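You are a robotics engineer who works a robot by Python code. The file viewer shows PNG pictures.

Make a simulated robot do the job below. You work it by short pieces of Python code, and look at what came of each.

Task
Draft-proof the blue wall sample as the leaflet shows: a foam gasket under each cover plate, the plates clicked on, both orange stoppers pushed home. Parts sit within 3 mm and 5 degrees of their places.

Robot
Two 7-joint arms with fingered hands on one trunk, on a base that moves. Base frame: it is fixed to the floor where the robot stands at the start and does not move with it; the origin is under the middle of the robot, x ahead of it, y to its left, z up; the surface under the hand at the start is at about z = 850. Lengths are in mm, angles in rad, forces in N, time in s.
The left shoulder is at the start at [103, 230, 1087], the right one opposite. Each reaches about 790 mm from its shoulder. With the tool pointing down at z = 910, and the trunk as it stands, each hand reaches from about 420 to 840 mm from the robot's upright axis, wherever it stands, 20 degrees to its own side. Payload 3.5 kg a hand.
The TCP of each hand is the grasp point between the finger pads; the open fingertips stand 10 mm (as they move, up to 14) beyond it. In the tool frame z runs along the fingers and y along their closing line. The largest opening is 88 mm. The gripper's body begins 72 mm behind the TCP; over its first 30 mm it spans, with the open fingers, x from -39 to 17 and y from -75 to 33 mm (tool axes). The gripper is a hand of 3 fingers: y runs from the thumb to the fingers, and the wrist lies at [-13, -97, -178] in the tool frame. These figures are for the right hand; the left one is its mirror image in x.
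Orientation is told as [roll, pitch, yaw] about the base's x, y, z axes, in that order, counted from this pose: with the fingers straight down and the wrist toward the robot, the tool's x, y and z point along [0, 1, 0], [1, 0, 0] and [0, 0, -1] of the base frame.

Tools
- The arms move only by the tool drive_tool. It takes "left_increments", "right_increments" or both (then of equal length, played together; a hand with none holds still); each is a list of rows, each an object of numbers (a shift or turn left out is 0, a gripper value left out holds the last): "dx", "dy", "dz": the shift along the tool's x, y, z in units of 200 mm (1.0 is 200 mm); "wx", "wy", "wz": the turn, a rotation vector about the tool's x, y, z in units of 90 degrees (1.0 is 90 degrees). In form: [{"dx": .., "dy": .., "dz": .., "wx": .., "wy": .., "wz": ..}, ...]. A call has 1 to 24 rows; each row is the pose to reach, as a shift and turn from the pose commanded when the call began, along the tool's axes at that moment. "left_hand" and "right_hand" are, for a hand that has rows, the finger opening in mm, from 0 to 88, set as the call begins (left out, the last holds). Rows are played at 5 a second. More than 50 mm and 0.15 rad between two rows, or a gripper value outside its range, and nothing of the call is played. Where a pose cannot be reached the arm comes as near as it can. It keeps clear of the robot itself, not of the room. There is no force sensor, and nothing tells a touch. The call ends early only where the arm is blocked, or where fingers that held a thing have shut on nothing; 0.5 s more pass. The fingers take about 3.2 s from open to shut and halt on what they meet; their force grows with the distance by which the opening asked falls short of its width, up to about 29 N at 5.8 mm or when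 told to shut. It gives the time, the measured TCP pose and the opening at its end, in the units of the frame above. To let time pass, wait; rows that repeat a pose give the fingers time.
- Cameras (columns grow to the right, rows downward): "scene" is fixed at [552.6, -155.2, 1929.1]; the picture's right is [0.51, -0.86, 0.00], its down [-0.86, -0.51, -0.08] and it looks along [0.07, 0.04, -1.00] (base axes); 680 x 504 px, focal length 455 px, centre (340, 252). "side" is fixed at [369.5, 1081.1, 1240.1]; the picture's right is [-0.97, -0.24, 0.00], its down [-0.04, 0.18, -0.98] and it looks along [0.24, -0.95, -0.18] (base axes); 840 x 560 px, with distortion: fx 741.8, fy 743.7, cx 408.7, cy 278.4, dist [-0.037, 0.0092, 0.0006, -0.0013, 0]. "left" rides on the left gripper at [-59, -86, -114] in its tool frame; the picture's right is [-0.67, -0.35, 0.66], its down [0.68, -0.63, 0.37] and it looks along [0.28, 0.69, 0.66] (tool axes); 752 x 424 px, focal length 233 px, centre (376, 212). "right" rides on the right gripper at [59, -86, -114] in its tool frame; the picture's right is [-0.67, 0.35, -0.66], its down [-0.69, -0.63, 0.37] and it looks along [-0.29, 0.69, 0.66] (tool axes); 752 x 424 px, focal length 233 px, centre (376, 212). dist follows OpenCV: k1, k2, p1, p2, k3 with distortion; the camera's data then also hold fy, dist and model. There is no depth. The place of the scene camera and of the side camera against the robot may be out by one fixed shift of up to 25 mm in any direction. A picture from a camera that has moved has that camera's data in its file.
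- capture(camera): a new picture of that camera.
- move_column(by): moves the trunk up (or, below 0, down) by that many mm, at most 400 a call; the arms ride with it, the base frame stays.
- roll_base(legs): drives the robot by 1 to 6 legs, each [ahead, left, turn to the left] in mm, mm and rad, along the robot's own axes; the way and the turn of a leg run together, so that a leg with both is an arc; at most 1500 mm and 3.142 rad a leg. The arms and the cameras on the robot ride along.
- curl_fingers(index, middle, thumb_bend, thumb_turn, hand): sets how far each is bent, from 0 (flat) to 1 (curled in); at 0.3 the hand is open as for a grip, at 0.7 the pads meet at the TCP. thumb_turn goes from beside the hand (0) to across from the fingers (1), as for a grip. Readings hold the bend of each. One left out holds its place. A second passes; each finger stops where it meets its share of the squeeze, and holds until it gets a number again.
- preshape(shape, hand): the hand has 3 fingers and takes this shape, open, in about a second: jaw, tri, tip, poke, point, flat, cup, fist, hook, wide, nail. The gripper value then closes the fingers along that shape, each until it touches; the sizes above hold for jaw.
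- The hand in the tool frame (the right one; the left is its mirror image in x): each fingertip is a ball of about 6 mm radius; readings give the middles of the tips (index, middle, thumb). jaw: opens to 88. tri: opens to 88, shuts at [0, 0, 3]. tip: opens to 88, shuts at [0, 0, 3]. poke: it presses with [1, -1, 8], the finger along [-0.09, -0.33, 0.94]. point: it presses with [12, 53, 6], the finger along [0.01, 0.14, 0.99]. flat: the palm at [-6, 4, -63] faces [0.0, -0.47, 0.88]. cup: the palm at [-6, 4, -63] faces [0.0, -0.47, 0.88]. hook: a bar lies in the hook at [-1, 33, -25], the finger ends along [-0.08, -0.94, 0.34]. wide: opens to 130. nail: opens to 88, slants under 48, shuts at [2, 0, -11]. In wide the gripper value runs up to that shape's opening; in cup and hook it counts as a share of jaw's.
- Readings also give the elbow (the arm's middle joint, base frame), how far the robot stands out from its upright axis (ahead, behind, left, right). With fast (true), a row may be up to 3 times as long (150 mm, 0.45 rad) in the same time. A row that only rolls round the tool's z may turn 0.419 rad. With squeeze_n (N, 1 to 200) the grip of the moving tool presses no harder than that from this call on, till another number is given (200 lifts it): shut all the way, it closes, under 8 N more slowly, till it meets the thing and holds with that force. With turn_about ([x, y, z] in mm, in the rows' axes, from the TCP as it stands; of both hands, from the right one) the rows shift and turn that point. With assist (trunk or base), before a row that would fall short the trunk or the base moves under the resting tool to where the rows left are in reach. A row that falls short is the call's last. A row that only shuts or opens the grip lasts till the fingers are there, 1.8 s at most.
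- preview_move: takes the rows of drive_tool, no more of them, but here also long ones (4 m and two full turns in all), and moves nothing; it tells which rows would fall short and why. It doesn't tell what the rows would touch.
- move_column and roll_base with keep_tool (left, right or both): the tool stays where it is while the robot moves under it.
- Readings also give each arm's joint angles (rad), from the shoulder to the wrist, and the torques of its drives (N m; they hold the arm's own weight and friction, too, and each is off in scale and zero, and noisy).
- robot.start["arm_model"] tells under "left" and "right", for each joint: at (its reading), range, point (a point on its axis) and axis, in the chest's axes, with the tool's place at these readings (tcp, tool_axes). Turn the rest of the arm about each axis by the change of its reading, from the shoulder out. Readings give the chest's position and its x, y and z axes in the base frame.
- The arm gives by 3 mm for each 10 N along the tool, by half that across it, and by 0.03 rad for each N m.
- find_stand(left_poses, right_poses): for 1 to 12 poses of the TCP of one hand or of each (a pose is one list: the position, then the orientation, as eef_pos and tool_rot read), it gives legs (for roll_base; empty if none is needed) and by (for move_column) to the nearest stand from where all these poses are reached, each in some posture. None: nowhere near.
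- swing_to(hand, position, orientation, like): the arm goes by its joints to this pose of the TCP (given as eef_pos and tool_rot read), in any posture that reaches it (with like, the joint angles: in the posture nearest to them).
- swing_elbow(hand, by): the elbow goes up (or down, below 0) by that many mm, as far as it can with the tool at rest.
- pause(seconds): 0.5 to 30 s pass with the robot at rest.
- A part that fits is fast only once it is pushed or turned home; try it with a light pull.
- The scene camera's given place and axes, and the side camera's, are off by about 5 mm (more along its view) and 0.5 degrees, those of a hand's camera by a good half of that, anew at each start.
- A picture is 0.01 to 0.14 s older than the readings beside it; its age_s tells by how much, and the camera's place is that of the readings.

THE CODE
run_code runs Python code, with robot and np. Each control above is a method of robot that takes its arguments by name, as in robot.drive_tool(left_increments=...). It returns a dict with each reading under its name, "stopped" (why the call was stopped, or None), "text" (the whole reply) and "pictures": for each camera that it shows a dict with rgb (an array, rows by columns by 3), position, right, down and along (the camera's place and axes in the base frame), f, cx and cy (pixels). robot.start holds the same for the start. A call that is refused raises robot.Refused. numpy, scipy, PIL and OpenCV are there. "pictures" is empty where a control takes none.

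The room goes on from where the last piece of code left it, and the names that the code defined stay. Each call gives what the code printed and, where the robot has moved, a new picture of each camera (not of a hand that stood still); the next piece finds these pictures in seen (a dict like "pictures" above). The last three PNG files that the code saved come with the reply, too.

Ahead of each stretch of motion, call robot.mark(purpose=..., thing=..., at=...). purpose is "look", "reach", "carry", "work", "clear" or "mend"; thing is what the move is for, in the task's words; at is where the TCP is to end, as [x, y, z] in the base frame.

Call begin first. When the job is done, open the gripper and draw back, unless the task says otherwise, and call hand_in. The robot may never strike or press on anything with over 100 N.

Request:
begin()

```text
The code runs in /workdir/runs/start0.
t: 0.0
left_eef_pos: [466.1, 38.1, 1163.6]
left_tool_rot: [0.001, 0.002, 0.0]
left_gripper_width: 87.9
left_shape: jaw
left_bend: [0.3, 0.3, 0.3, 0.97]
left_fingertips: [[-5.4, 48.8, 2.5], [9.3, 49.5, 2.6], [0.2, -49.8, 0.6]]
left_joint angles: [2.461, 0.97, -1.344, 1.815, 2.325, -1.969, 2.037]
left_joint torques: [9.9, 2.97, 4.38, -2.94, -0.32, -0.04, -0.13]
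left_elbow: [309.3, 325.5, 1284.7]
right_eef_pos: [399.3, -394.1, 1171.4]
right_tool_rot: [0.001, 0.002, -0.001]
right_gripper_width: 87.5
right_shape: jaw
right_bend: [0.3, 0.3, 0.3, 0.97]
right_fingertips: [[5.4, 48.7, 1.9], [-9.6, 49.9, 2.8], [0.2, -49.9, 0.8]]
right_joint angles: [0.96, 2.513, -0.374, 1.895, 2.721, -1.328, 0.574]
right_joint torques: [2.53, 4.36, 5.42, -3.29, -0.07, 0.16, -0.02]
right_elbow: [21.1, -438.1, 1274.8]
trunk travel left (down, up): [-149.0, 305.0]
robot x, y, heading: [1.4, -0.5, -0.007]
stands out: [530.0, 234.0, 382.0, 510.0]
chest position: [45.3, 0.3, 1065.9]
chest axes: [[0.9693, 0.0002, -0.2459], [0.0, 1.0, 0.001], [0.2459, -0.001, 0.9693]]
at 0 s; pictures: scene, right, left, side
```

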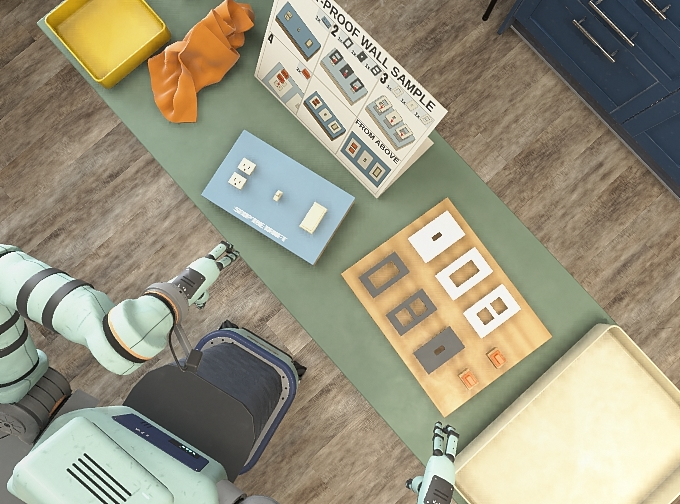

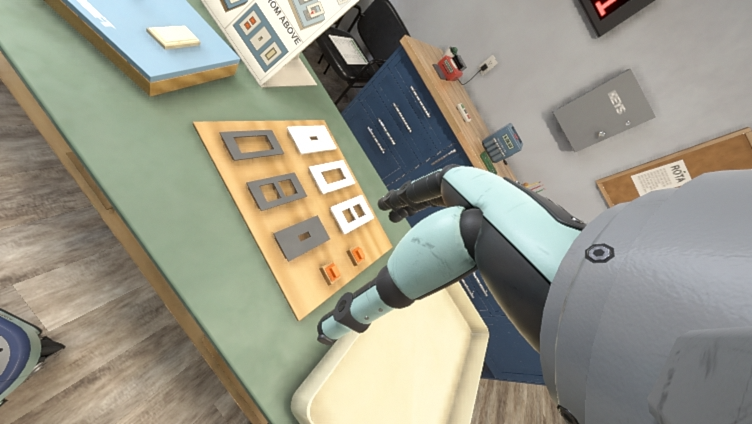

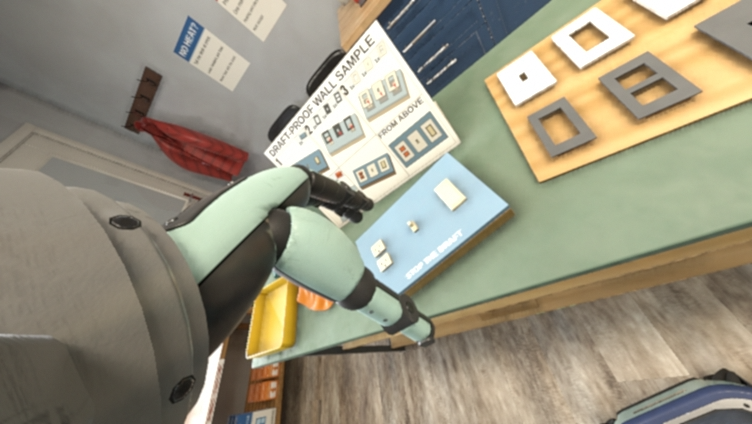

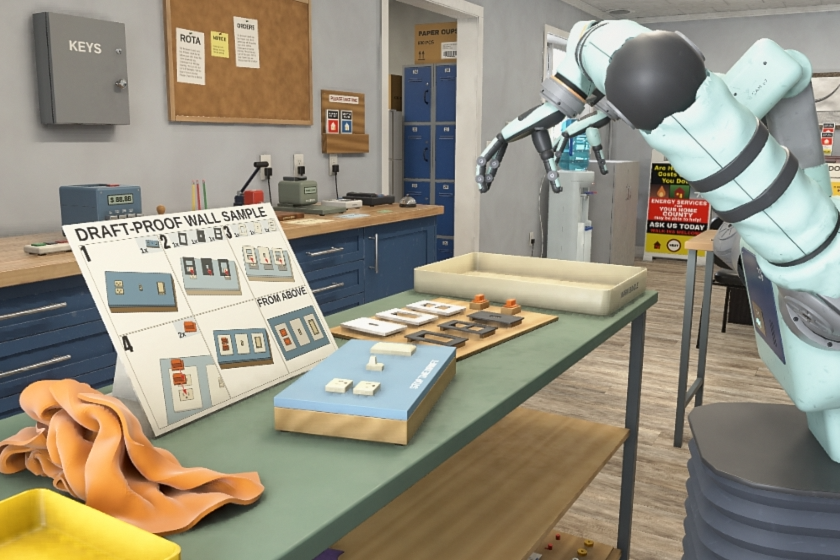

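```python
import cv2
from PIL import Image
P=robot.start['pictures']
for k,v in P.items():
    print(k,{a:(b if a!='rgb' else b.shape) for a,b in v.items()})
print({k:v for k,v in robot.start.items() if k not in('pictures',)})
def crop(p,x0,y0,x1,y1,s,name,grid=0):
    im=p['rgb'] if isinstance(p,dict) else p
    c=cv2.resize(im[y0:y1,x0:x1],None,fx=s,fy=s,interpolation=cv2.INTER_CUBIC)
    Image.fromarray(c).save(name)
crop(P['scene'],240,0,460,210,5,'a.png')
crop(P['side'],55,190,345,445,4,'b.png')
crop(P['left'],255,10,470,230,5,'c.png')
```

```text
scene {'position': array([ 552.6, -155.2, 1929.1]), 'right': array([ 0.5129, -0.8584,  0.    ]), 'down': array([-0.8557, -0.5113, -0.0792]), 'along': array([ 0.068 ,  0.0406, -0.9969]), 'f': 454.8, 'cx': 340.0, 'cy': 252.0, 'age_s': 0.042, 'rgb': (504, 680, 3)}
right {'position': array([ 313.4, -335.4, 1286.4]), 'right': array([ 0.3486, -0.6706,  0.6548]), 'down': array([-0.6297, -0.685 , -0.3664]), 'along': array([ 0.6942, -0.2846, -0.661 ]), 'f': 232.6, 'cx': 376.0, 'cy': 212.0, 'age_s': 0.031, 'rgb': (424, 752, 3)}
left {'position': array([ 381.3,  -20. , 1277. ]), 'right': array([-0.3486, -0.6692, -0.6563]), 'down': array([-0.6298,  0.6858, -0.3648]), 'along': array([ 0.6942,  0.2862, -0.6604]), 'f': 232.6, 'cx': 376.0, 'cy': 212.0, 'age_s': 0.043, 'rgb': (424, 752, 3)}
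side {'position': array([ 369.5, 1081.1, 1240.1]), 'right': array([-0.9703, -0.2418,  0.    ]), 'down': array([-0.0444,  0.1782, -0.983 ]), 'along': array([ 0.2377, -0.9538, -0.1837]), 'f': 741.8, 'cx': 408.7, 'cy': 278.4, 'fy': 743.7, 'dist': array([-0.037 ,  0.0092,  0.0006, -0.0013,  0.    ]), 'model': 'radial', 'age_s': 0.051, 'rgb': (560, 840, 3)}
{'stopped': None, 'text': 't: 0.0\nleft_eef_pos: [466.1, 38.1, 1163.6]\nleft_tool_rot: [0.001, 0.002, 0.0]\nleft_gripper_width: 87.9\nleft_shape: jaw\nleft_bend: [0.3, 0.3, 0.3, 0.97]\nleft_fingertips: [[-5.4, 48.8, 2.5], [9.3, 49.5, 2.6], [0.2, -49.8, 0.6]]\nleft_joint angles: [2.461, 0.97, -1.344, 1.815, 2.325, -1.969, 2.037]\nleft_joint torques: [9.9, 2.97, 4.38, -2.94, -0.32, -0.04, -0.13]\nleft_elbow: [309.3, 325.5, 1284.7]\nright_eef_pos: [399.3, -394.1, 1171.4]\nright_tool_rot: [0.001, 0.002, -0.001]\nright_gripper_width: 87.5\nright_shape: jaw\nright_bend: [0.3, 0.3, 0.3, 0.97]\nright_fingertips: [[5.4, 48.7, 1.9], [-9.6, 49.9, 2.8], [0.2, -49.9, 0.8]]\nright_joint angles: [0.96, 2.513, -0.374, 1.895, 2.721, -1.328, 0.574]\nright_joint torques: [2.53, 4.36, 5.42, -3.29, -0.07, 0.16, -0.02]\nright_elbow: [21.1, -438.1, 1274.8]\ntrunk travel left (down, up): [-149.0, 305.0]\nrobot x, y, heading: [1.4, -0.5, -0.007]\nstands out: [530.0, 234.0, 382.0, 510.0]\nchest position: [45.3, 0.3, 1065.9]\nchest axes: [[0.9693, 0.0002, -0.2459], [0.0, 1.0, 0.001], [0.2459, -0.001, 0.9693]]', 't': 0.0, 'left_eef_pos': [466.1, 38.1, 1163.6], 'left_tool_rot': [0.001, 0.002, 0.0], 'left_gripper_width': 87.9, 'left_shape': 'jaw', 'left_bend': [0.3, 0.3, 0.3, 0.97], 'left_fingertips': [[-5.4, 48.8, 2.5], [9.3, 49.5, 2.6], [0.2, -49.8, 0.6]], 'left_joint angles': [2.461, 0.97, -1.344, 1.815, 2.325, -1.969, 2.037], 'left_joint torques':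 [9.9, 2.97, 4.38, -2.94, -0.32, -0.04, -0.13], 'left_elbow': [309.3, 325.5, 1284.7], 'right_eef_pos': [399.3, -394.1, 1171.4], 'right_tool_rot': [0.001, 0.002, -0.001], 'right_gripper_width': 87.5, 'right_shape': 'jaw', 'right_bend': [0.3, 0.3, 0.3, 0.97], 'right_fingertips': [[5.4, 48.7, 1.9], [-9.6, 49.9, 2.8], [0.2, -49.9, 0.8]], 'right_joint angles': [0.96, 2.513, -0.374, 1.895, 2.721, -1.328, 0.574], 'right_joint torques': [2.53, 4.36, 5.42, -3.29, -0.07, 0.16, -0.02], 'right_elbow': [21.1, -438.1, 1274.8], 'trunk travel left (down, up)': [-149.0, 305.0], 'robot x, y, heading': [1.4, -0.5, -0.007], 'stands out': [530.0, 234.0, 382.0, 510.0], 'chest position': [45.3, 0.3, 1065.9], 'chest axes': [[0.9693, 0.0002, -0.2459], [0.0, 1.0, 0.001], [0.2459, -0.001, 0.9693]], 'arm_model': {'left': {'at': [2.46109, 0.97128, -1.34321, 1.81462, 2.32548, -1.96908, 2.03662], 'range': [[-1.15192, 2.96706], [-0.40143, 2.56563], [-2.56563, 2.56563], [0.03491, 2.51327], [-2.86234, 2.86234], [-2.86234, 2.86234], [-3.00197, 3.00197]], 'point': [[36.7, 174.1, 0.5], [49.2, 231.0, 34.3], [93.5, 268.5, 103.5], [202.8, 329.7, 275.5], [225.3, 245.1, 314.6], [240.8, 54.0, 346.9], [283.8, 54.0, 312.5]], 'axis': [[0.0006, -0.9556, -0.2946], [-0.7791, -0.1852, 0.599], [-0.4906, -0.4149, -0.7663], [0.8471, -0.0207, -0.5311], [-0.08, 0.9829, -0.1659], [-0.8739, 0.3884, -0.2922], [-0.7809, 0.0005, 0.6246]], 'slides': [False, False, False, False, False, False, False], 'tcp': [378.8, 41.2, 198.6], 'tool_axes': [[-0.0002, 1.0, -0.0011], [0.9688, 0.0005, 0.2477], [0.2477, -0.001, -0.9688]]}, 'right': {'at': [0.95993, 2.51397, -0.3742, 1.8956, 2.72097, -1.32854, 0.57352], 'range': [[-1.15192, 2.96706], [-0.40143, 2.56563], [-2.56563, 2.56563], [0.03491, 2.51327], [-2.86234, 2.86234], [-2.86234, 2.86234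], [-3.00197, 3.00197]], 'point': [[36.6, -172.0, 0.8], [52.9, -236.8, 9.0], [8.4, -296.6, 60.0], [-73.3, -437.2, 197.3], [1.6, -439.2, 257.2], [174.4, -404.2, 339.2], [217.3, -404.3, 304.8]], 'axis': [[-0.0011, -0.9551, 0.2964], [-0.5714, -0.2427, -0.784], [-0.493, -0.6622, 0.5643], [-0.4019, 0.7486, 0.5273], [0.8886, 0.1798, 0.4219], [0.684, -0.7274, 0.055], [0.7807, -0.0007, -0.6249]], 'slides': [False, False, False, False, False, False, False], 'tcp': [312.3, -391.7, 190.9], 'tool_axes': [[0.0002, 1.0, -0.0009], [0.9689, 0.0, 0.2475], [0.2475, -0.0009, -0.9689]]}}}
at 0 s; pictures: a.png, b.png, c.png
```

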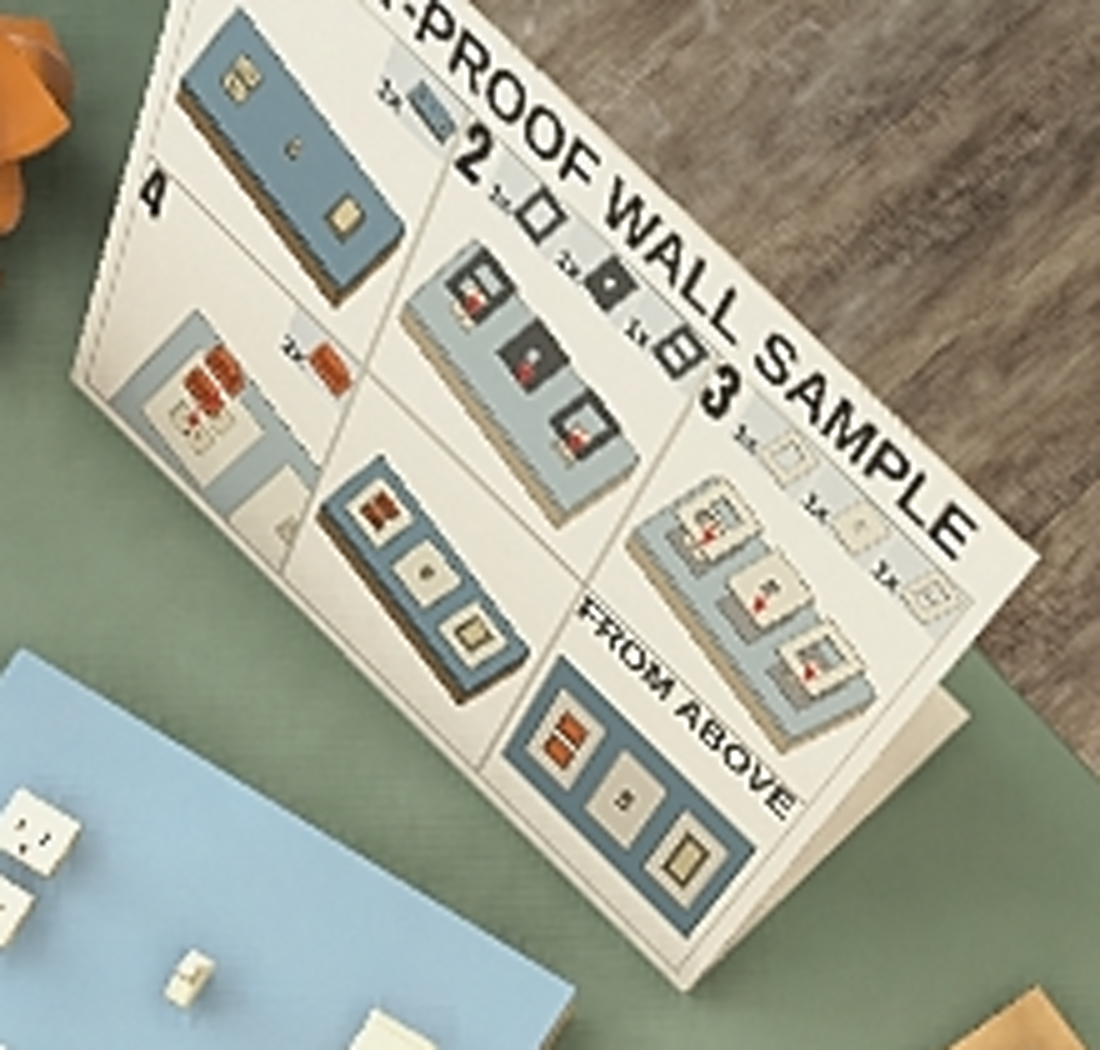

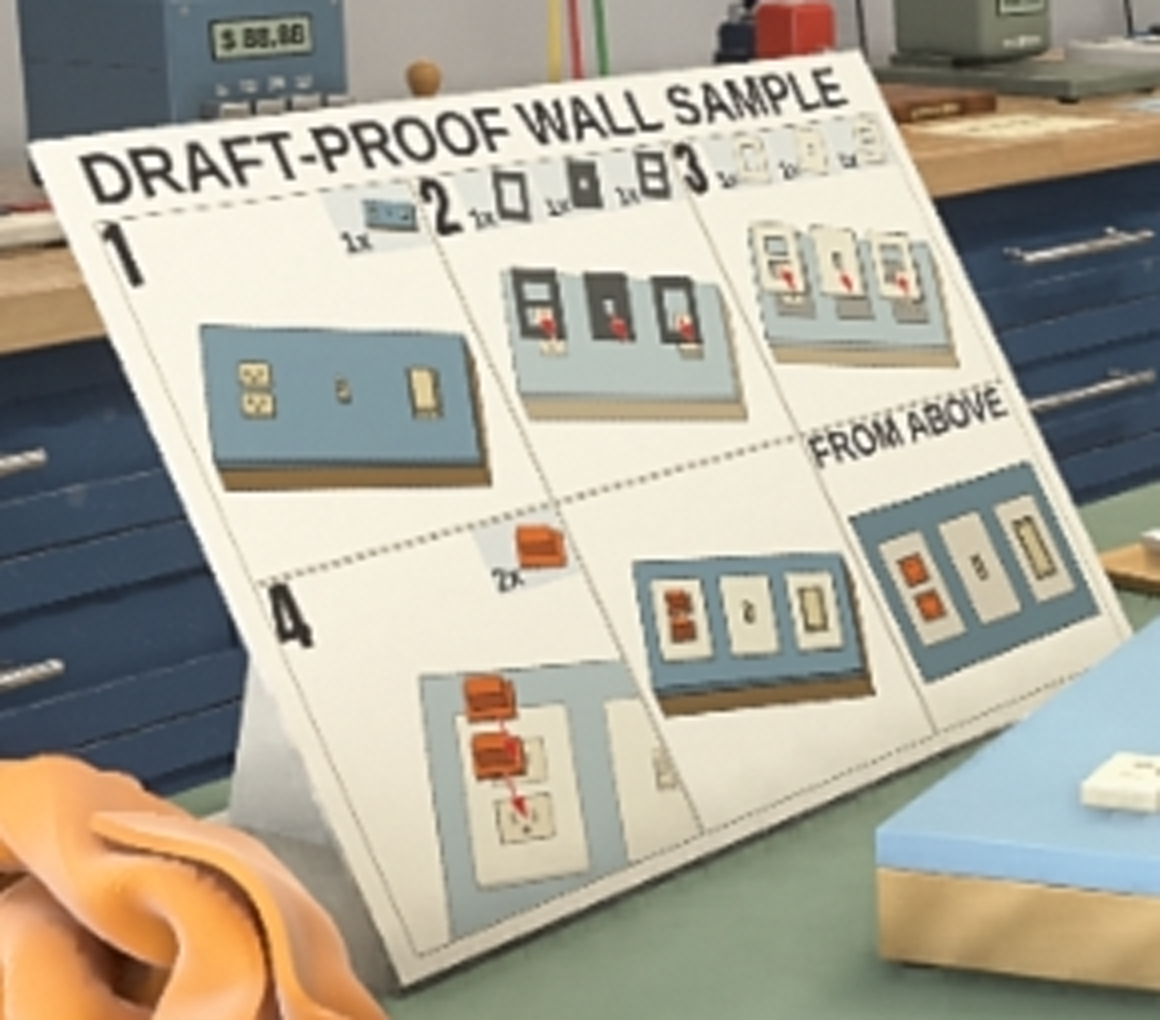

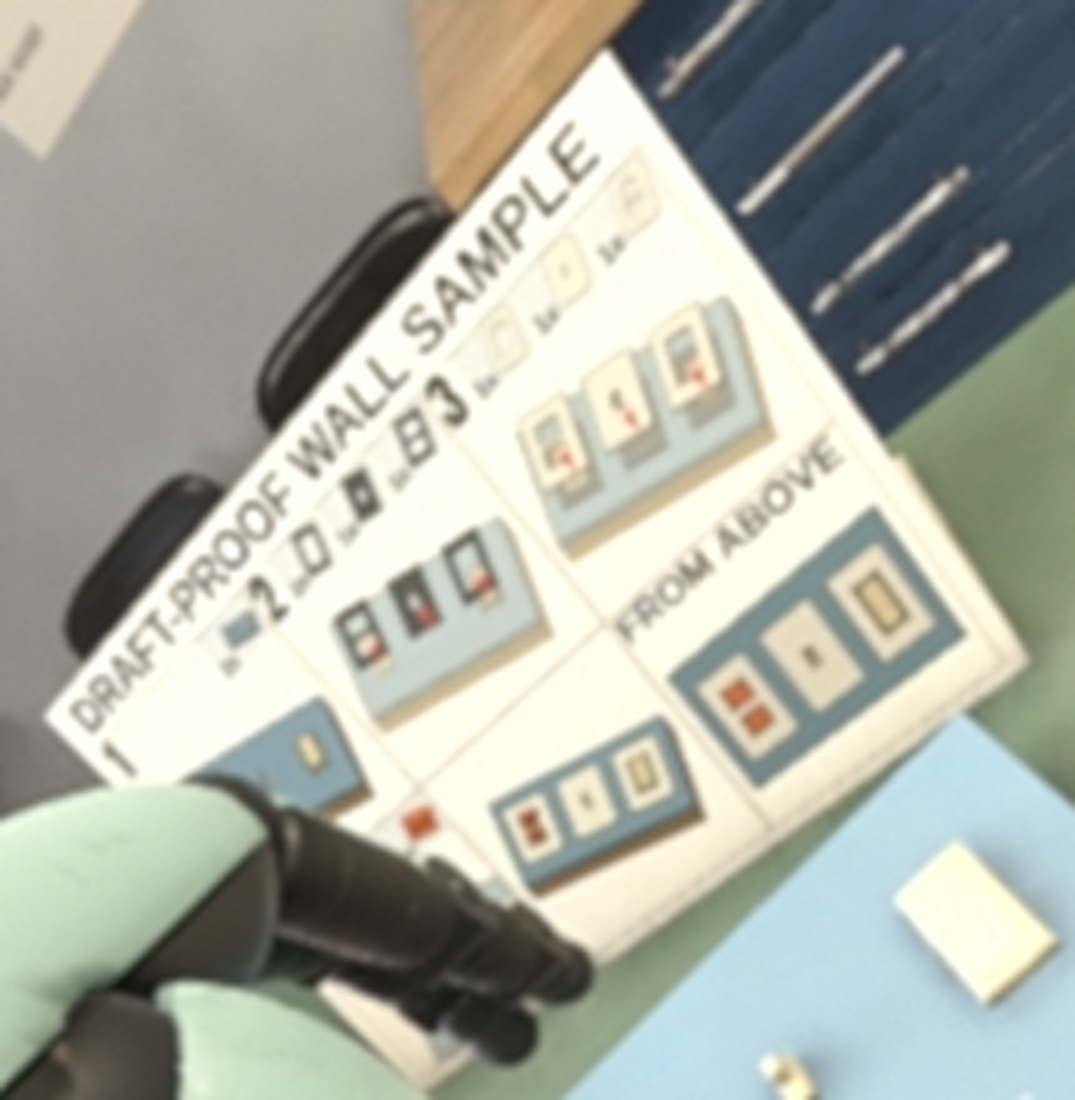

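```python
crop(P['scene'],335,190,555,420,5,'a.png')
crop(P['side'],260,280,570,450,5,'b.png')
crop(P['right'],190,110,400,320,5,'c.png')
```

```text
at 0 s; pictures: a.png, b.png, c.png
```

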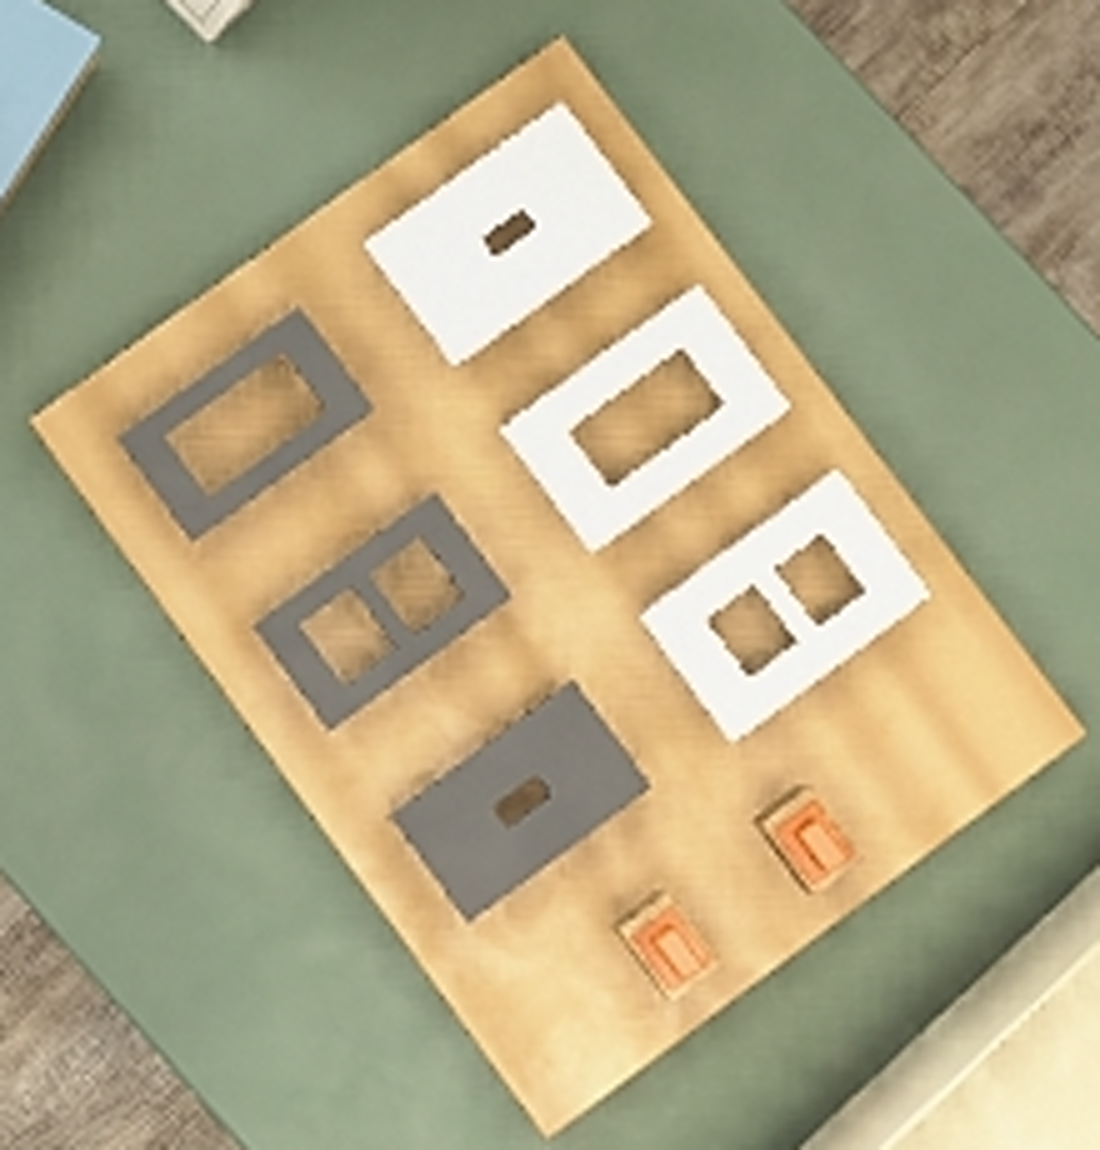

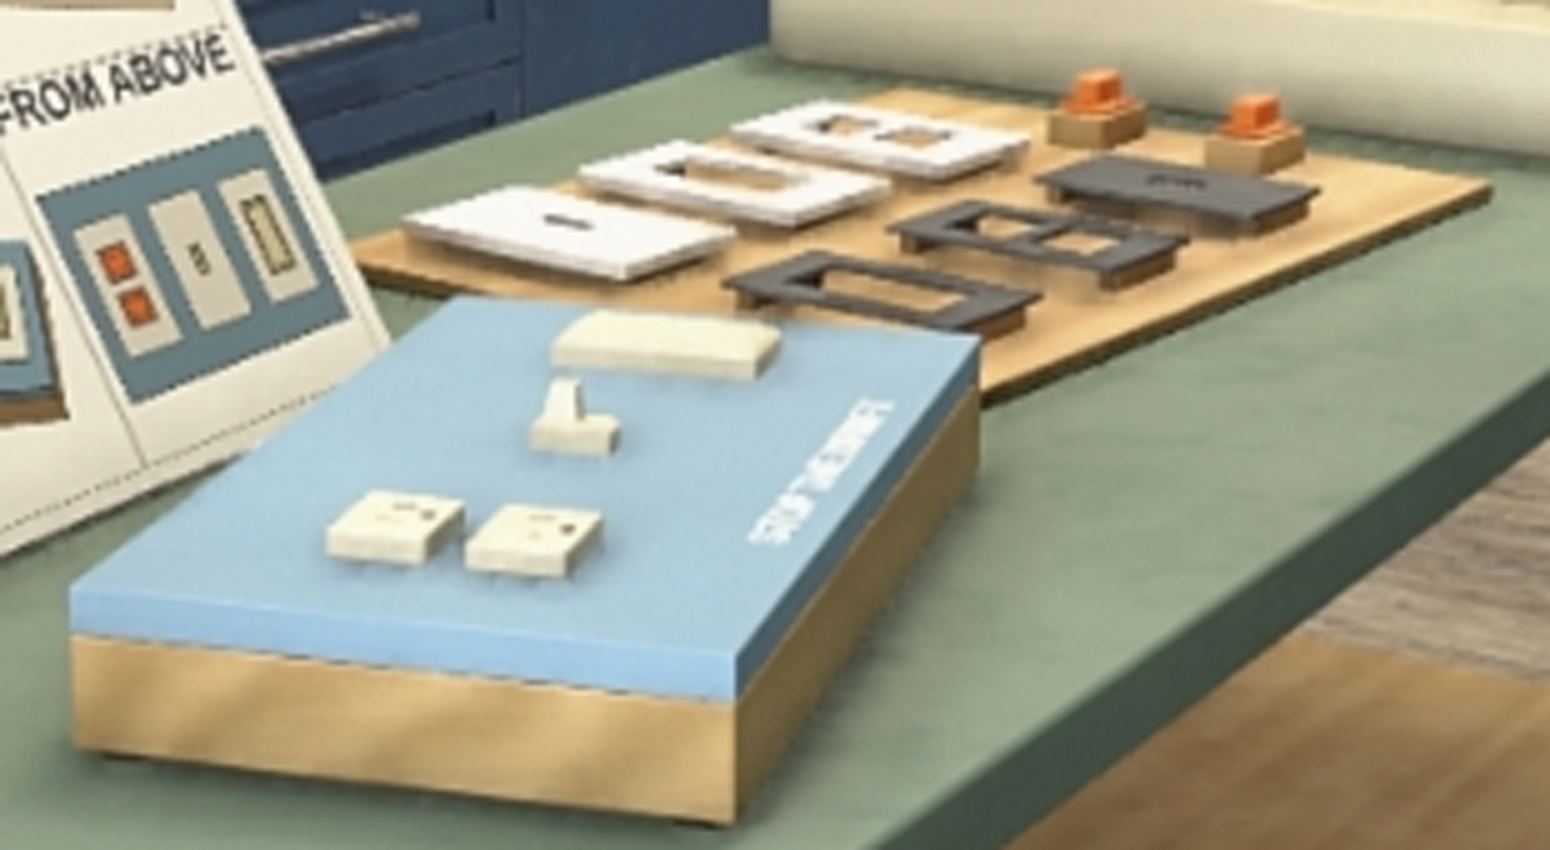

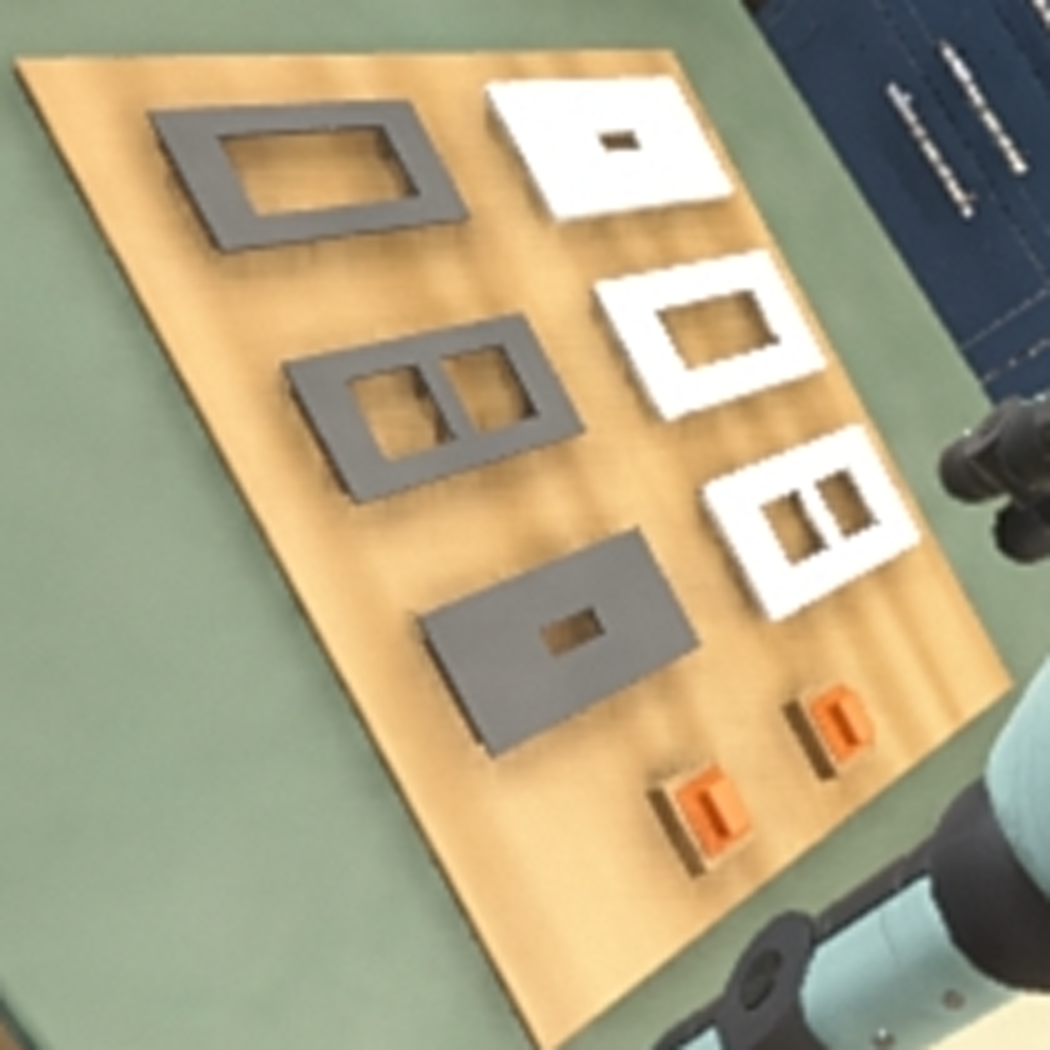

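```python
crop(P['scene'],195,120,365,275,7,'a.png')
crop(P['left'],345,145,525,300,7,'b.png')
crop(P['left'],480,0,752,190,5,'c.png')
```

```text
at 0 s; pictures: a.png, b.png, c.png
```

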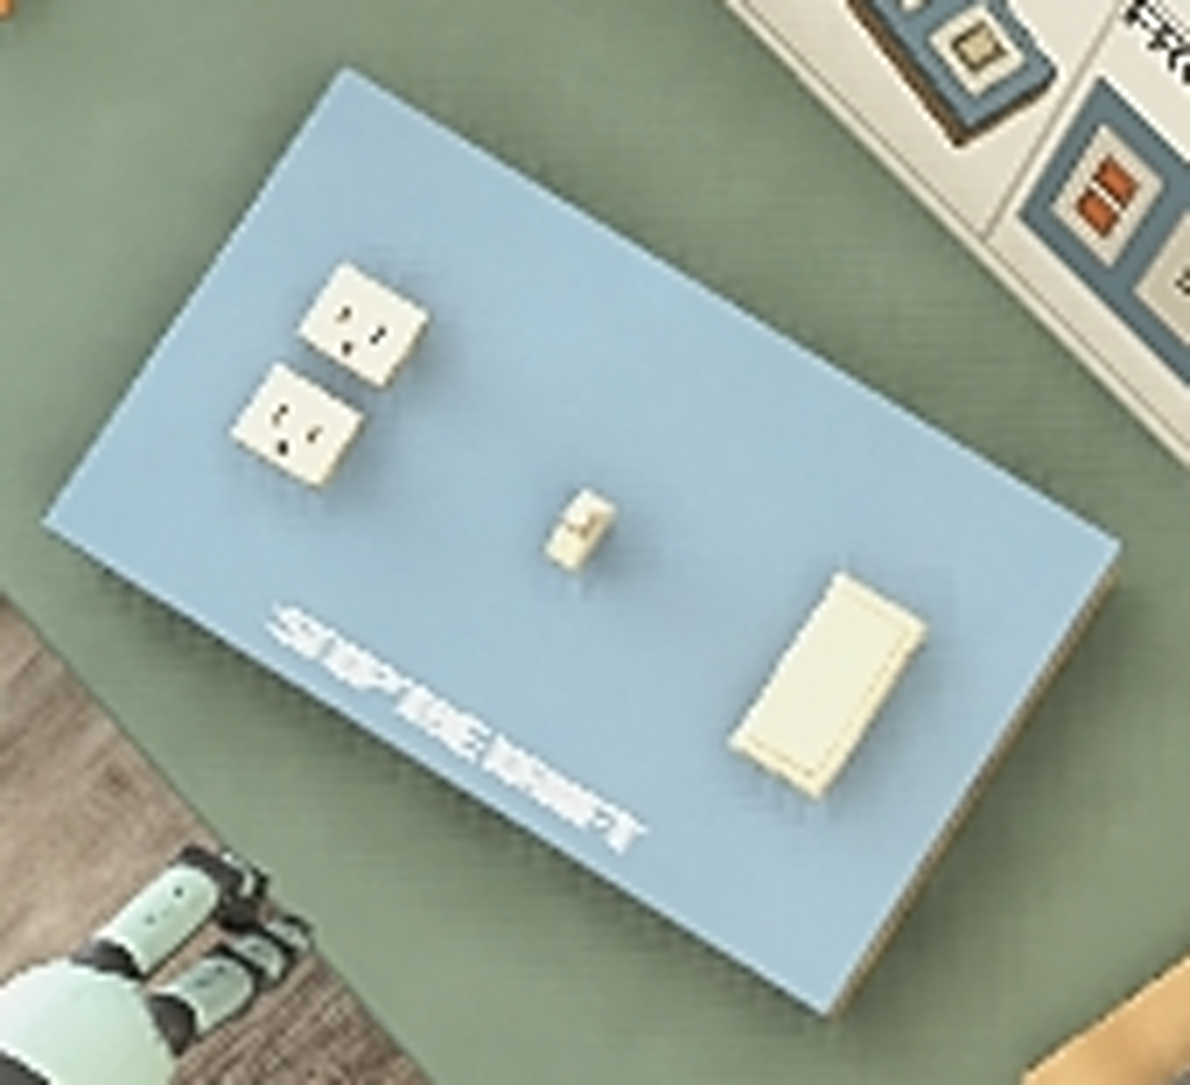

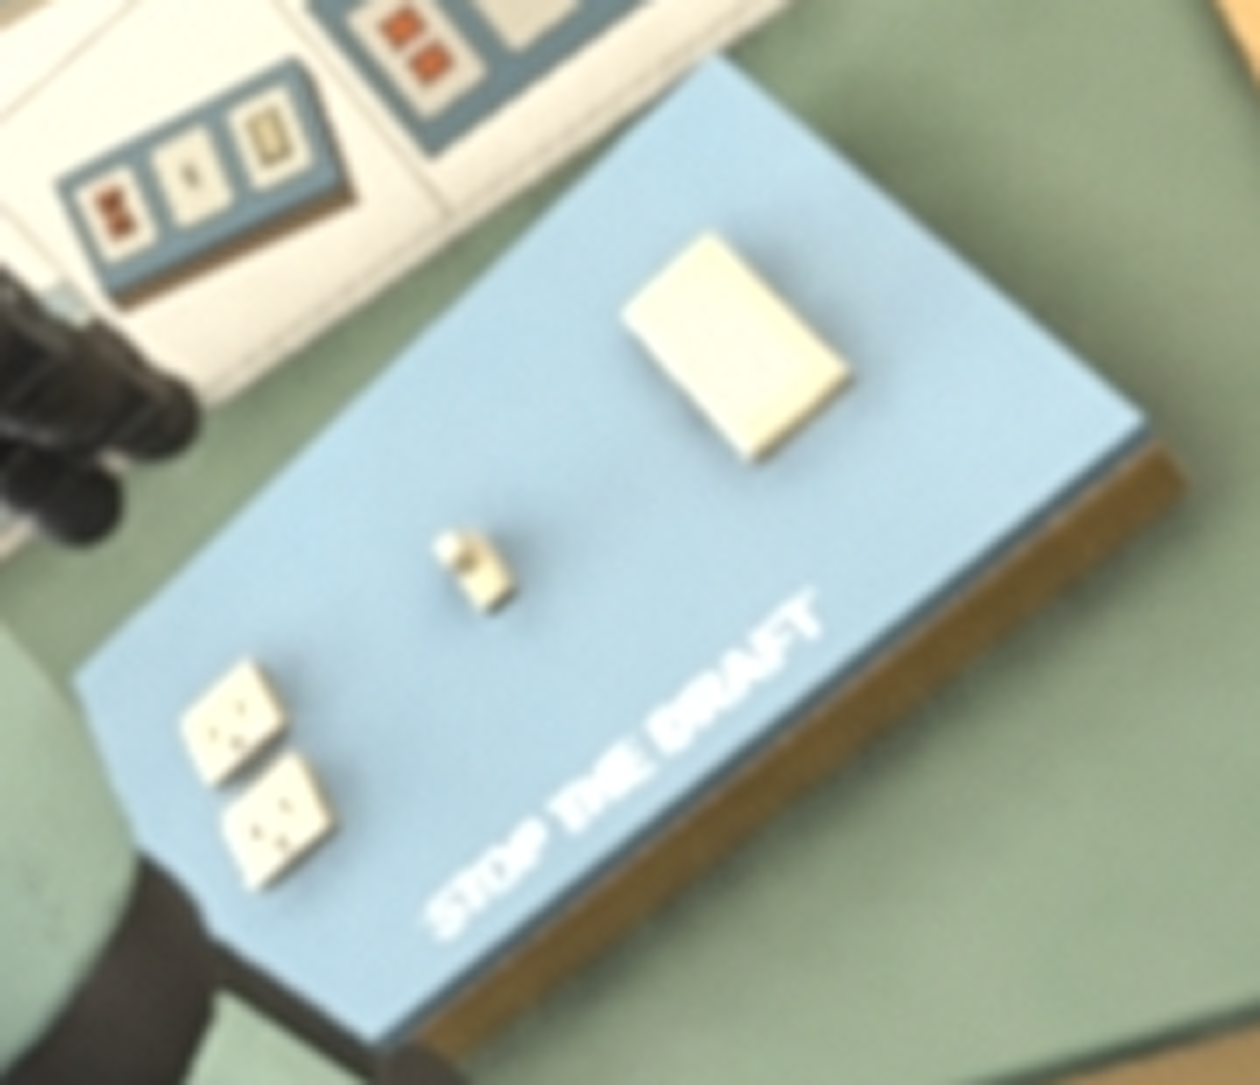

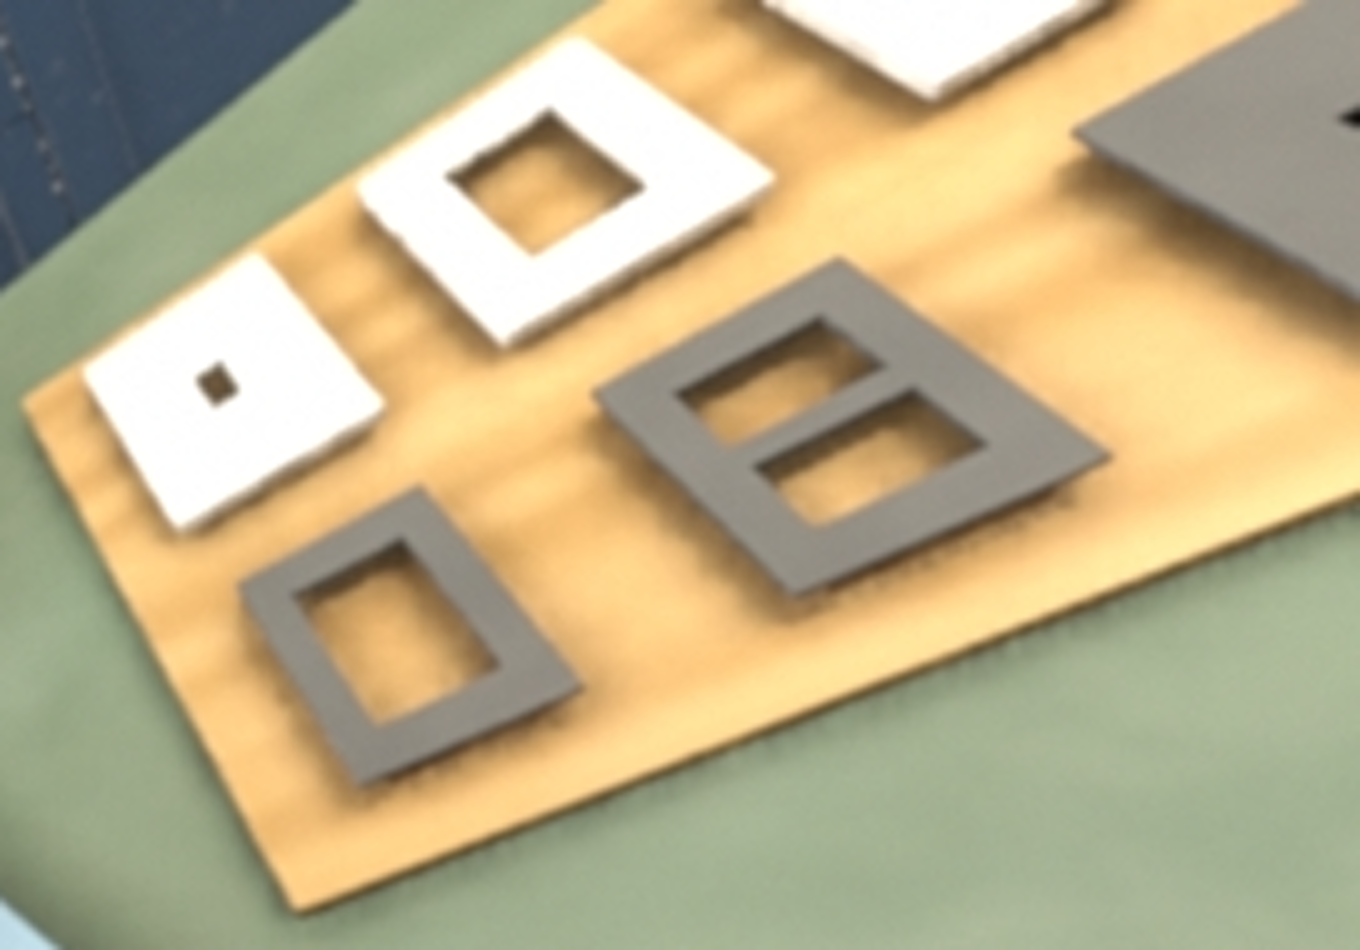

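```python
from scipy.optimize import least_squares
from scipy.spatial.transform import Rotation as Rot
np.set_printoptions(precision=2,suppress=True,linewidth=160)
def camR(p): 
    R=np.array([p['right'],p['down'],p['along']],float); u,s,vt=np.linalg.svd(R); return u@vt
def proj(p,X,d=None):
    X=np.atleast_2d(np.array(X,float)); R=camR(p)
    Y=(X-np.array(p['position']))@R.T
    if d is not None: Y=Rot.from_rotvec(d[3:6]).apply(Y-d[:3])
    x=Y[:,0]/Y[:,2]; y=Y[:,1]/Y[:,2]
    if 'dist' in p:
        k1,k2,p1,p2,k3=p['dist']; r2=x*x+y*y; k=1+k1*r2+k2*r2**2+k3*r2**3
        x,y=x*k+2*p1*x*y+p2*(r2+2*x*x), y*k+p1*(r2+2*y*y)+2*p2*x*y
    return np.c_[p['f']*x+p['cx'],p.get('fy',p['f'])*y+p['cy']]
obs=[]
def add(cam,x0,y0,s,d):
    for k,(X,Y) in d.items(): obs.append((cam,k,np.array([x0+X/s,y0+Y/s])))
def q(n,**kw): return {n+'_'+k:v for k,v in kw.items()}
add('scene',335,190,5,{**q('B',nl=(31,420),fl=(562,33),fr=(1086,733),nr=(548,1139)),**q('GR',nl=(118,437),fl=(298,308),fr=(374,409),nr=(193,541)),**q('GD',nl=(254,626),fl=(436,493),fr=(511,597),nr=(331,731)),**q('GT',nl=(389,816),fl=(573,681),fr=(651,786),nr=(469,922)),**q('PT',nl=(364,243),fl=(562,101),fr=(653,222),nr=(456,367)),**q('PR',nl=(501,428),fl=(699,284),fr=(791,406),nr=(594,553)),**q('PD',nl=(640,617),fl=(837,469),fr=(931,594),nr=(734,743))})
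add('right',190,110,5,{**q('B',nl=(15,59),fl=(672,49),fr=(1012,686)),**q('GR',nl=(149,113),fl=(410,101),fr=(469,215),nr=(222,250)),**q('GD',nl=(284,362),fl=(523,314),fr=(584,430),nr=(357,502)),**q('GT',nl=(421,619),fl=(637,527),fr=(699,644),nr=(494,757)),**q('PT',nl=(487,83),fl=(671,77),fr=(733,193),nr=(555,220)),**q('PR',nl=(594,285),fl=(766,250),fr=(826,367),nr=(668,420)),**q('PD',nl=(703,487),fl=(860,425),fr=(919,539),nr=(775,620))})
add('left',480,0,5,{**q('B',fl=(22,402),nl=(297,910)),**q('PT',fl=(82,370),fr=(257,252),nr=(386,404),nl=(180,530)),**q('PR',fl=(356,190),fr=(577,35),nr=(777,177),nl=(503,345)),**q('GR',fl=(238,585),fr=(420,484),nr=(583,686),nl=(360,785)),**q('GD',fl=(592,393),fr=(838,256),nr=(1113,456),nl=(795,596)),'GT_fl':(1073,131),'PD_nl':(931,97)})
add('side',260,280,5,{**q('B',nr=(1493,183),fr=(897,90)),**q('PT',fl=(402,217),nl=(622,265),nr=(737,228),fr=(520,186)),**q('GR',fl=(723,281),fr=(822,250),nr=(1042,292)),**q('GD',fl=(886,226),nl=(1105,266),nr=(1190,235),fr=(970,198)),**q('GT',fl=(1033,179),nl=(1249,216),nr=(1322,187),fr=(1106,153)),**q('PR',fl=(580,170),nl=(790,213),nr=(891,180),fr=(683,141)),**q('PD',fl=(730,127),nl=(938,166),nr=(1030,137),fr=(822,101)),**q('W',fl=(72,585),nl=(736,652),nr=(979,337),fr=(455,296))})
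add('scene',195,120,7,q('W',fl=(345,66),nl=(42,522),nr=(828,1017),fr=(1121,543)))
add('left',345,145,7,q('W',fl=(73,680),nl=(375,1042),nr=(1146,417),fr=(716,52)))
add('right',0,0,1,q('W',nr=(150,81),fr=(239,61)))
names=sorted({o[1] for o in obs}); cams=['scene','side','left','right']
def res(x):
    D={c:x[6*i:6*i+6] for i,c in enumerate(cams)}; X=x[24:].reshape(-1,3); r=[]
    for c,k,u in obs: r+=list((proj(P[c],X[names.index(k)],D[c])[0]-u)/0.4)
    for c in cams:
        r+=list(D[c][:3]/(14 if c in('scene','side') else 2.5))+list(D[c][3:]/(0.008 if c in('scene','side') else 0.005))
    return np.array(r)
x0=np.r_[np.zeros(24),np.tile([650,-300,860.],len(names))]
s=least_squares(res,x0,loss='soft_l1')
D0={c:s.x[6*i:6*i+6] for i,c in enumerate(cams)}; X=dict(zip(names,s.x[24:].reshape(-1,3)))
for c in cams: print(c,D0[c][:3]@camR(P[c]),np.degrees(D0[c][3:]))
print(np.sqrt(np.mean(s.fun**2)))
for n in ['B','W','GR','GD','GT','PT','PR','PD']:
    c=np.array([X[n+'_'+k] for k in('nl','fl','fr','nr')]); a=(c[1]-c[0]+c[2]-c[3])/2; b=(c[0]-c[3]+c[1]-c[2])/2
    print(n,c.mean(0),c[:,2],'L',np.linalg.norm(a).round(1),'W',np.linalg.norm(b).round(1),'yaw',np.degrees(np.arctan2(a[1],a[0])).round(1),np.degrees(np.arctan2(-b[0],b[1])).round(1))
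```

```text
scene [  3.32  12.9  -19.39] [-0.18 -0.05 -0.04]
side [ -6.12   0.14 -13.29] [-0.    0.15  0.15]
left [-0.19  0.52  0.77] [-0.06 -0.01 -0.03]
right [ 0.3  -0.85 -0.08] [ 0.03  0.05 -0.14]
3.009845091572983
B [ 650.6  -370.71  857.79] [859.61 859.31 855.9  856.34] L 309.0 W 400.0 yaw -23.3 -23.3
W [667.19  75.43 893.76] [883.89 898.12 896.77 896.28] L 175.4 W 281.3 yaw 4.9 -2.0
GR [ 637.03 -212.24  870.59] [870.23 870.21 871.11 870.83] L 102.2 W 57.6 yaw -23.5 -23.9
GD [ 595.51 -308.53  870.43] [870.3  869.75 870.71 870.95] L 102.7 W 58.0 yaw -23.5 -24.1
GT [ 553.93 -405.07  869.48] [868.93 869.61 869.48 869.9 ] L 102.6 W 57.4 yaw -23.1 -23.6
PT [ 774.63 -271.83  870.92] [870.39 871.67 871.06 870.55] L 113.0 W 70.3 yaw -23.4 -23.4
PR [ 732.96 -368.17  870.34] [869.48 870.91 871.05 869.92] L 112.1 W 70.4 yaw -23.3 -23.0
PD [ 691.69 -464.47  869.57] [868.25 870.61 870.06 869.38] L 112.2 W 69.6 yaw -23.3 -23.3
at 0 s; pictures: none, as the robot has not moved
```

```python
obs=[o for o in obs if not(o[0]=='left' and o[1]=='W_nl')]
add('scene',195,120,7,{**q('O1',fl=(345,262),fr=(430,316),nr=(383,387),nl=(297,332)),**q('O2',fl=(279,362),fr=(364,416),nr=(317,487),nl=(231,432)),**q('R',fl=(841,570),fr=(928,625),nr=(816,799),nl=(728,744))})
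add('left',345,145,7,{**q('O1',fl=(178,718),fr=(249,655),nr=(285,720),nl=(215,785)),**q('O2',fl=(220,815),fr=(297,748),nr=(334,820),nl=(256,888)),**q('R',fl=(620,314),fr=(710,231),nr=(850,370),nl=(750,455))})
add('side',260,280,5,{**q('O1',fl=(325,529),nl=(425,538),nr=(465,498),fr=(373,490)),**q('O2',fl=(465,541),nl=(568,550),nr=(605,509),fr=(507,502))})
add('scene',240,0,5,{'L_br':(685,990),'L_bl':(73,377),'L_tr':(1040,555)})
add('side',55,190,4,{'L_bl':(402,987),'L_tr':(860,50),'L_tl':(28,143)})
add('left',255,10,5,{'L_br':(1028,660),'L_tr':(607,48),'L_tl':(45,718)})
add('scene',335,190,5,{'S1':(820,845),'S2':(679,950)})
add('side',260,280,5,{'S1':(1098,75),'S2':(1256,98)})
add('right',190,110,5,{'S1':(857,715),'S2':(732,808)})
names=sorted({o[1] for o in obs})
x0=np.r_[np.zeros(24),np.tile([650,-100,860.],len(names))]
s=least_squares(res,x0,loss='soft_l1')
D0={c:s.x[6*i:6*i+6] for i,c in enumerate(cams)}; X=dict(zip(names,s.x[24:].reshape(-1,3)))
for c in cams: print(c,D0[c][:3]@camR(P[c]),np.degrees(D0[c][3:]))
print(np.sqrt(np.mean(s.fun**2)))
for n in ['B','W','GR','GD','GT','PT','PR','PD','O1','O2','R']:
    c=np.array([X[n+'_'+k] for k in('nl','fl','fr','nr')]); a=(c[1]-c[0]+c[2]-c[3])/2; b=(c[0]-c[3]+c[1]-c[2])/2
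    print(n,c.mean(0),c[:,2],'L',np.linalg.norm(a).round(1),'W',np.linalg.norm(b).round(1),'yaw',np.degrees(np.arctan2(a[1],a[0])).round(1),np.degrees(np.arctan2(-b[0],b[1])).round(1))
for n in ['S1','S2','L_br','L_bl','L_tr','L_tl']: print(n,X[n])
def back(p,uv,z,d=None):
    f=lambda x: proj(p,[x[0],x[1],z],d)[0]-np.array(uv)
    return np.r_[least_squares(f,[650,-100]).x,z]
for uv in [(35,25),(200,210),(420,458)]: print('edge',back(P['scene'],uv,851,D0['scene']))
for uv in [(455,462),(600,325),(615,325)]: print('tray',back(P['scene'],uv,915,D0['scene']))
for uv in [(228,322),(305,372),(280,350),(245,470)]: print('base',back(P['scene'],uv,250,D0['scene']))
poses=[[637,-212,876,0,0,1.165],[595,-308,876,0,0,1.165],[554,-405,876,0,0,1.165],[775,-272,876,0,0,1.165],[692,-464,876,0,0,1.165],[670,170,905,0,0,1.55],[670,170,960,0,0,1.55],[665,-25,905,0,0,1.55],[690,170,925,0,0,0],[560,-500,895,0,0,-.4]]
print(robot.find_stand(right_poses=poses))
```

```text
scene [  0.24   6.74 -17.46] [-0.51  0.06 -0.24]
side [  0.09   0.76 -14.27] [-0.11 -0.09  0.12]
left [-0.33  0.62  0.88] [359.65  -0.    -0.  ]
right [ 0.34 -0.8  -0.18] [ 0.06 -0.14 -0.25]
67.69210768159573
B [ 650.86 -371.81  859.71] [860.56 861.38 858.45 858.47] L 308.8 W 399.2 yaw -23.4 -23.6
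W [666.9   83.28 898.32] [898.84 899.07 897.99 897.37] L 179.3 W 299.9 yaw -1.2 -1.3
GR [ 637.85 -213.74  872.  ] [871.36 871.69 872.74 872.21] L 102.2 W 57.6 yaw -23.7 -24.2
GD [ 595.96 -309.77  872.09] [871.82 871.45 872.55 872.55] L 102.7 W 58.0 yaw -23.7 -24.4
GT [ 554.03 -405.92  871.44] [870.76 871.58 871.55 871.87] L 102.5 W 57.2 yaw -23.3 -23.9
PT [ 775.29 -273.77  872.66] [871.93 873.46 872.98 872.25] L 113.0 W 70.3 yaw -23.6 -23.7
PR [ 733.17 -369.83  872.29] [871.23 872.89 873.18 871.88] L 112.1 W 70.3 yaw -23.5 -23.3
PD [ 691.46 -465.7   871.71] [870.26 872.72 872.35 871.51] L 112.1 W 69.4 yaw -23.5 -23.6
O1 [688.98 177.3  906.96] [906.58 906.9  907.3  907.07] L 27.6 W 33.0 yaw -0.6 -2.0
O2 [649.73 178.09 907.19] [907.02 907.12 907.15 907.47] L 27.9 W 33.3 yaw -0.4 -1.5
R [664.33 -11.8  907.25] [908.28 906.47 906.74 907.52] L 66.6 W 33.1 yaw -1.1 -1.7
S1 [ 604.44 -524.57  890.04]
S2 [ 531.21 -494.45  889.73]
L_br [ 786.26 -109.43  858.33]
L_bl [896.06 295.88 855.84]
L_tr [ 930.97 -149.56 1117.52]
L_tl [1040.36  258.85 1117.23]
edge [732.82 828.65 851.  ]
edge [550.15 235.79 851.  ]
edge [ 324.01 -491.47  851.  ]
tray [ 368.42 -538.43  915.  ]
tray [ 778.31 -668.32  915.  ]
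tray [ 794.86 -696.27  915.  ]
base [252.8  147.65 250.  ]
base [ 242.66 -183.67  250.  ]
base [263.39 -66.2  250.  ]
base [-154.97 -176.28  250.  ]
{'stopped': None, 'text': 'legs: [[150.0, 0.0, 0.0], [0.0, 0.0, 0.262]]\nby: 0.0', 'legs': [[150.0, 0.0, 0.0], [0.0, 0.0, 0.262]], 'by': 0.0, 'pictures': {}}
at 0 s; pictures: scene, side
```

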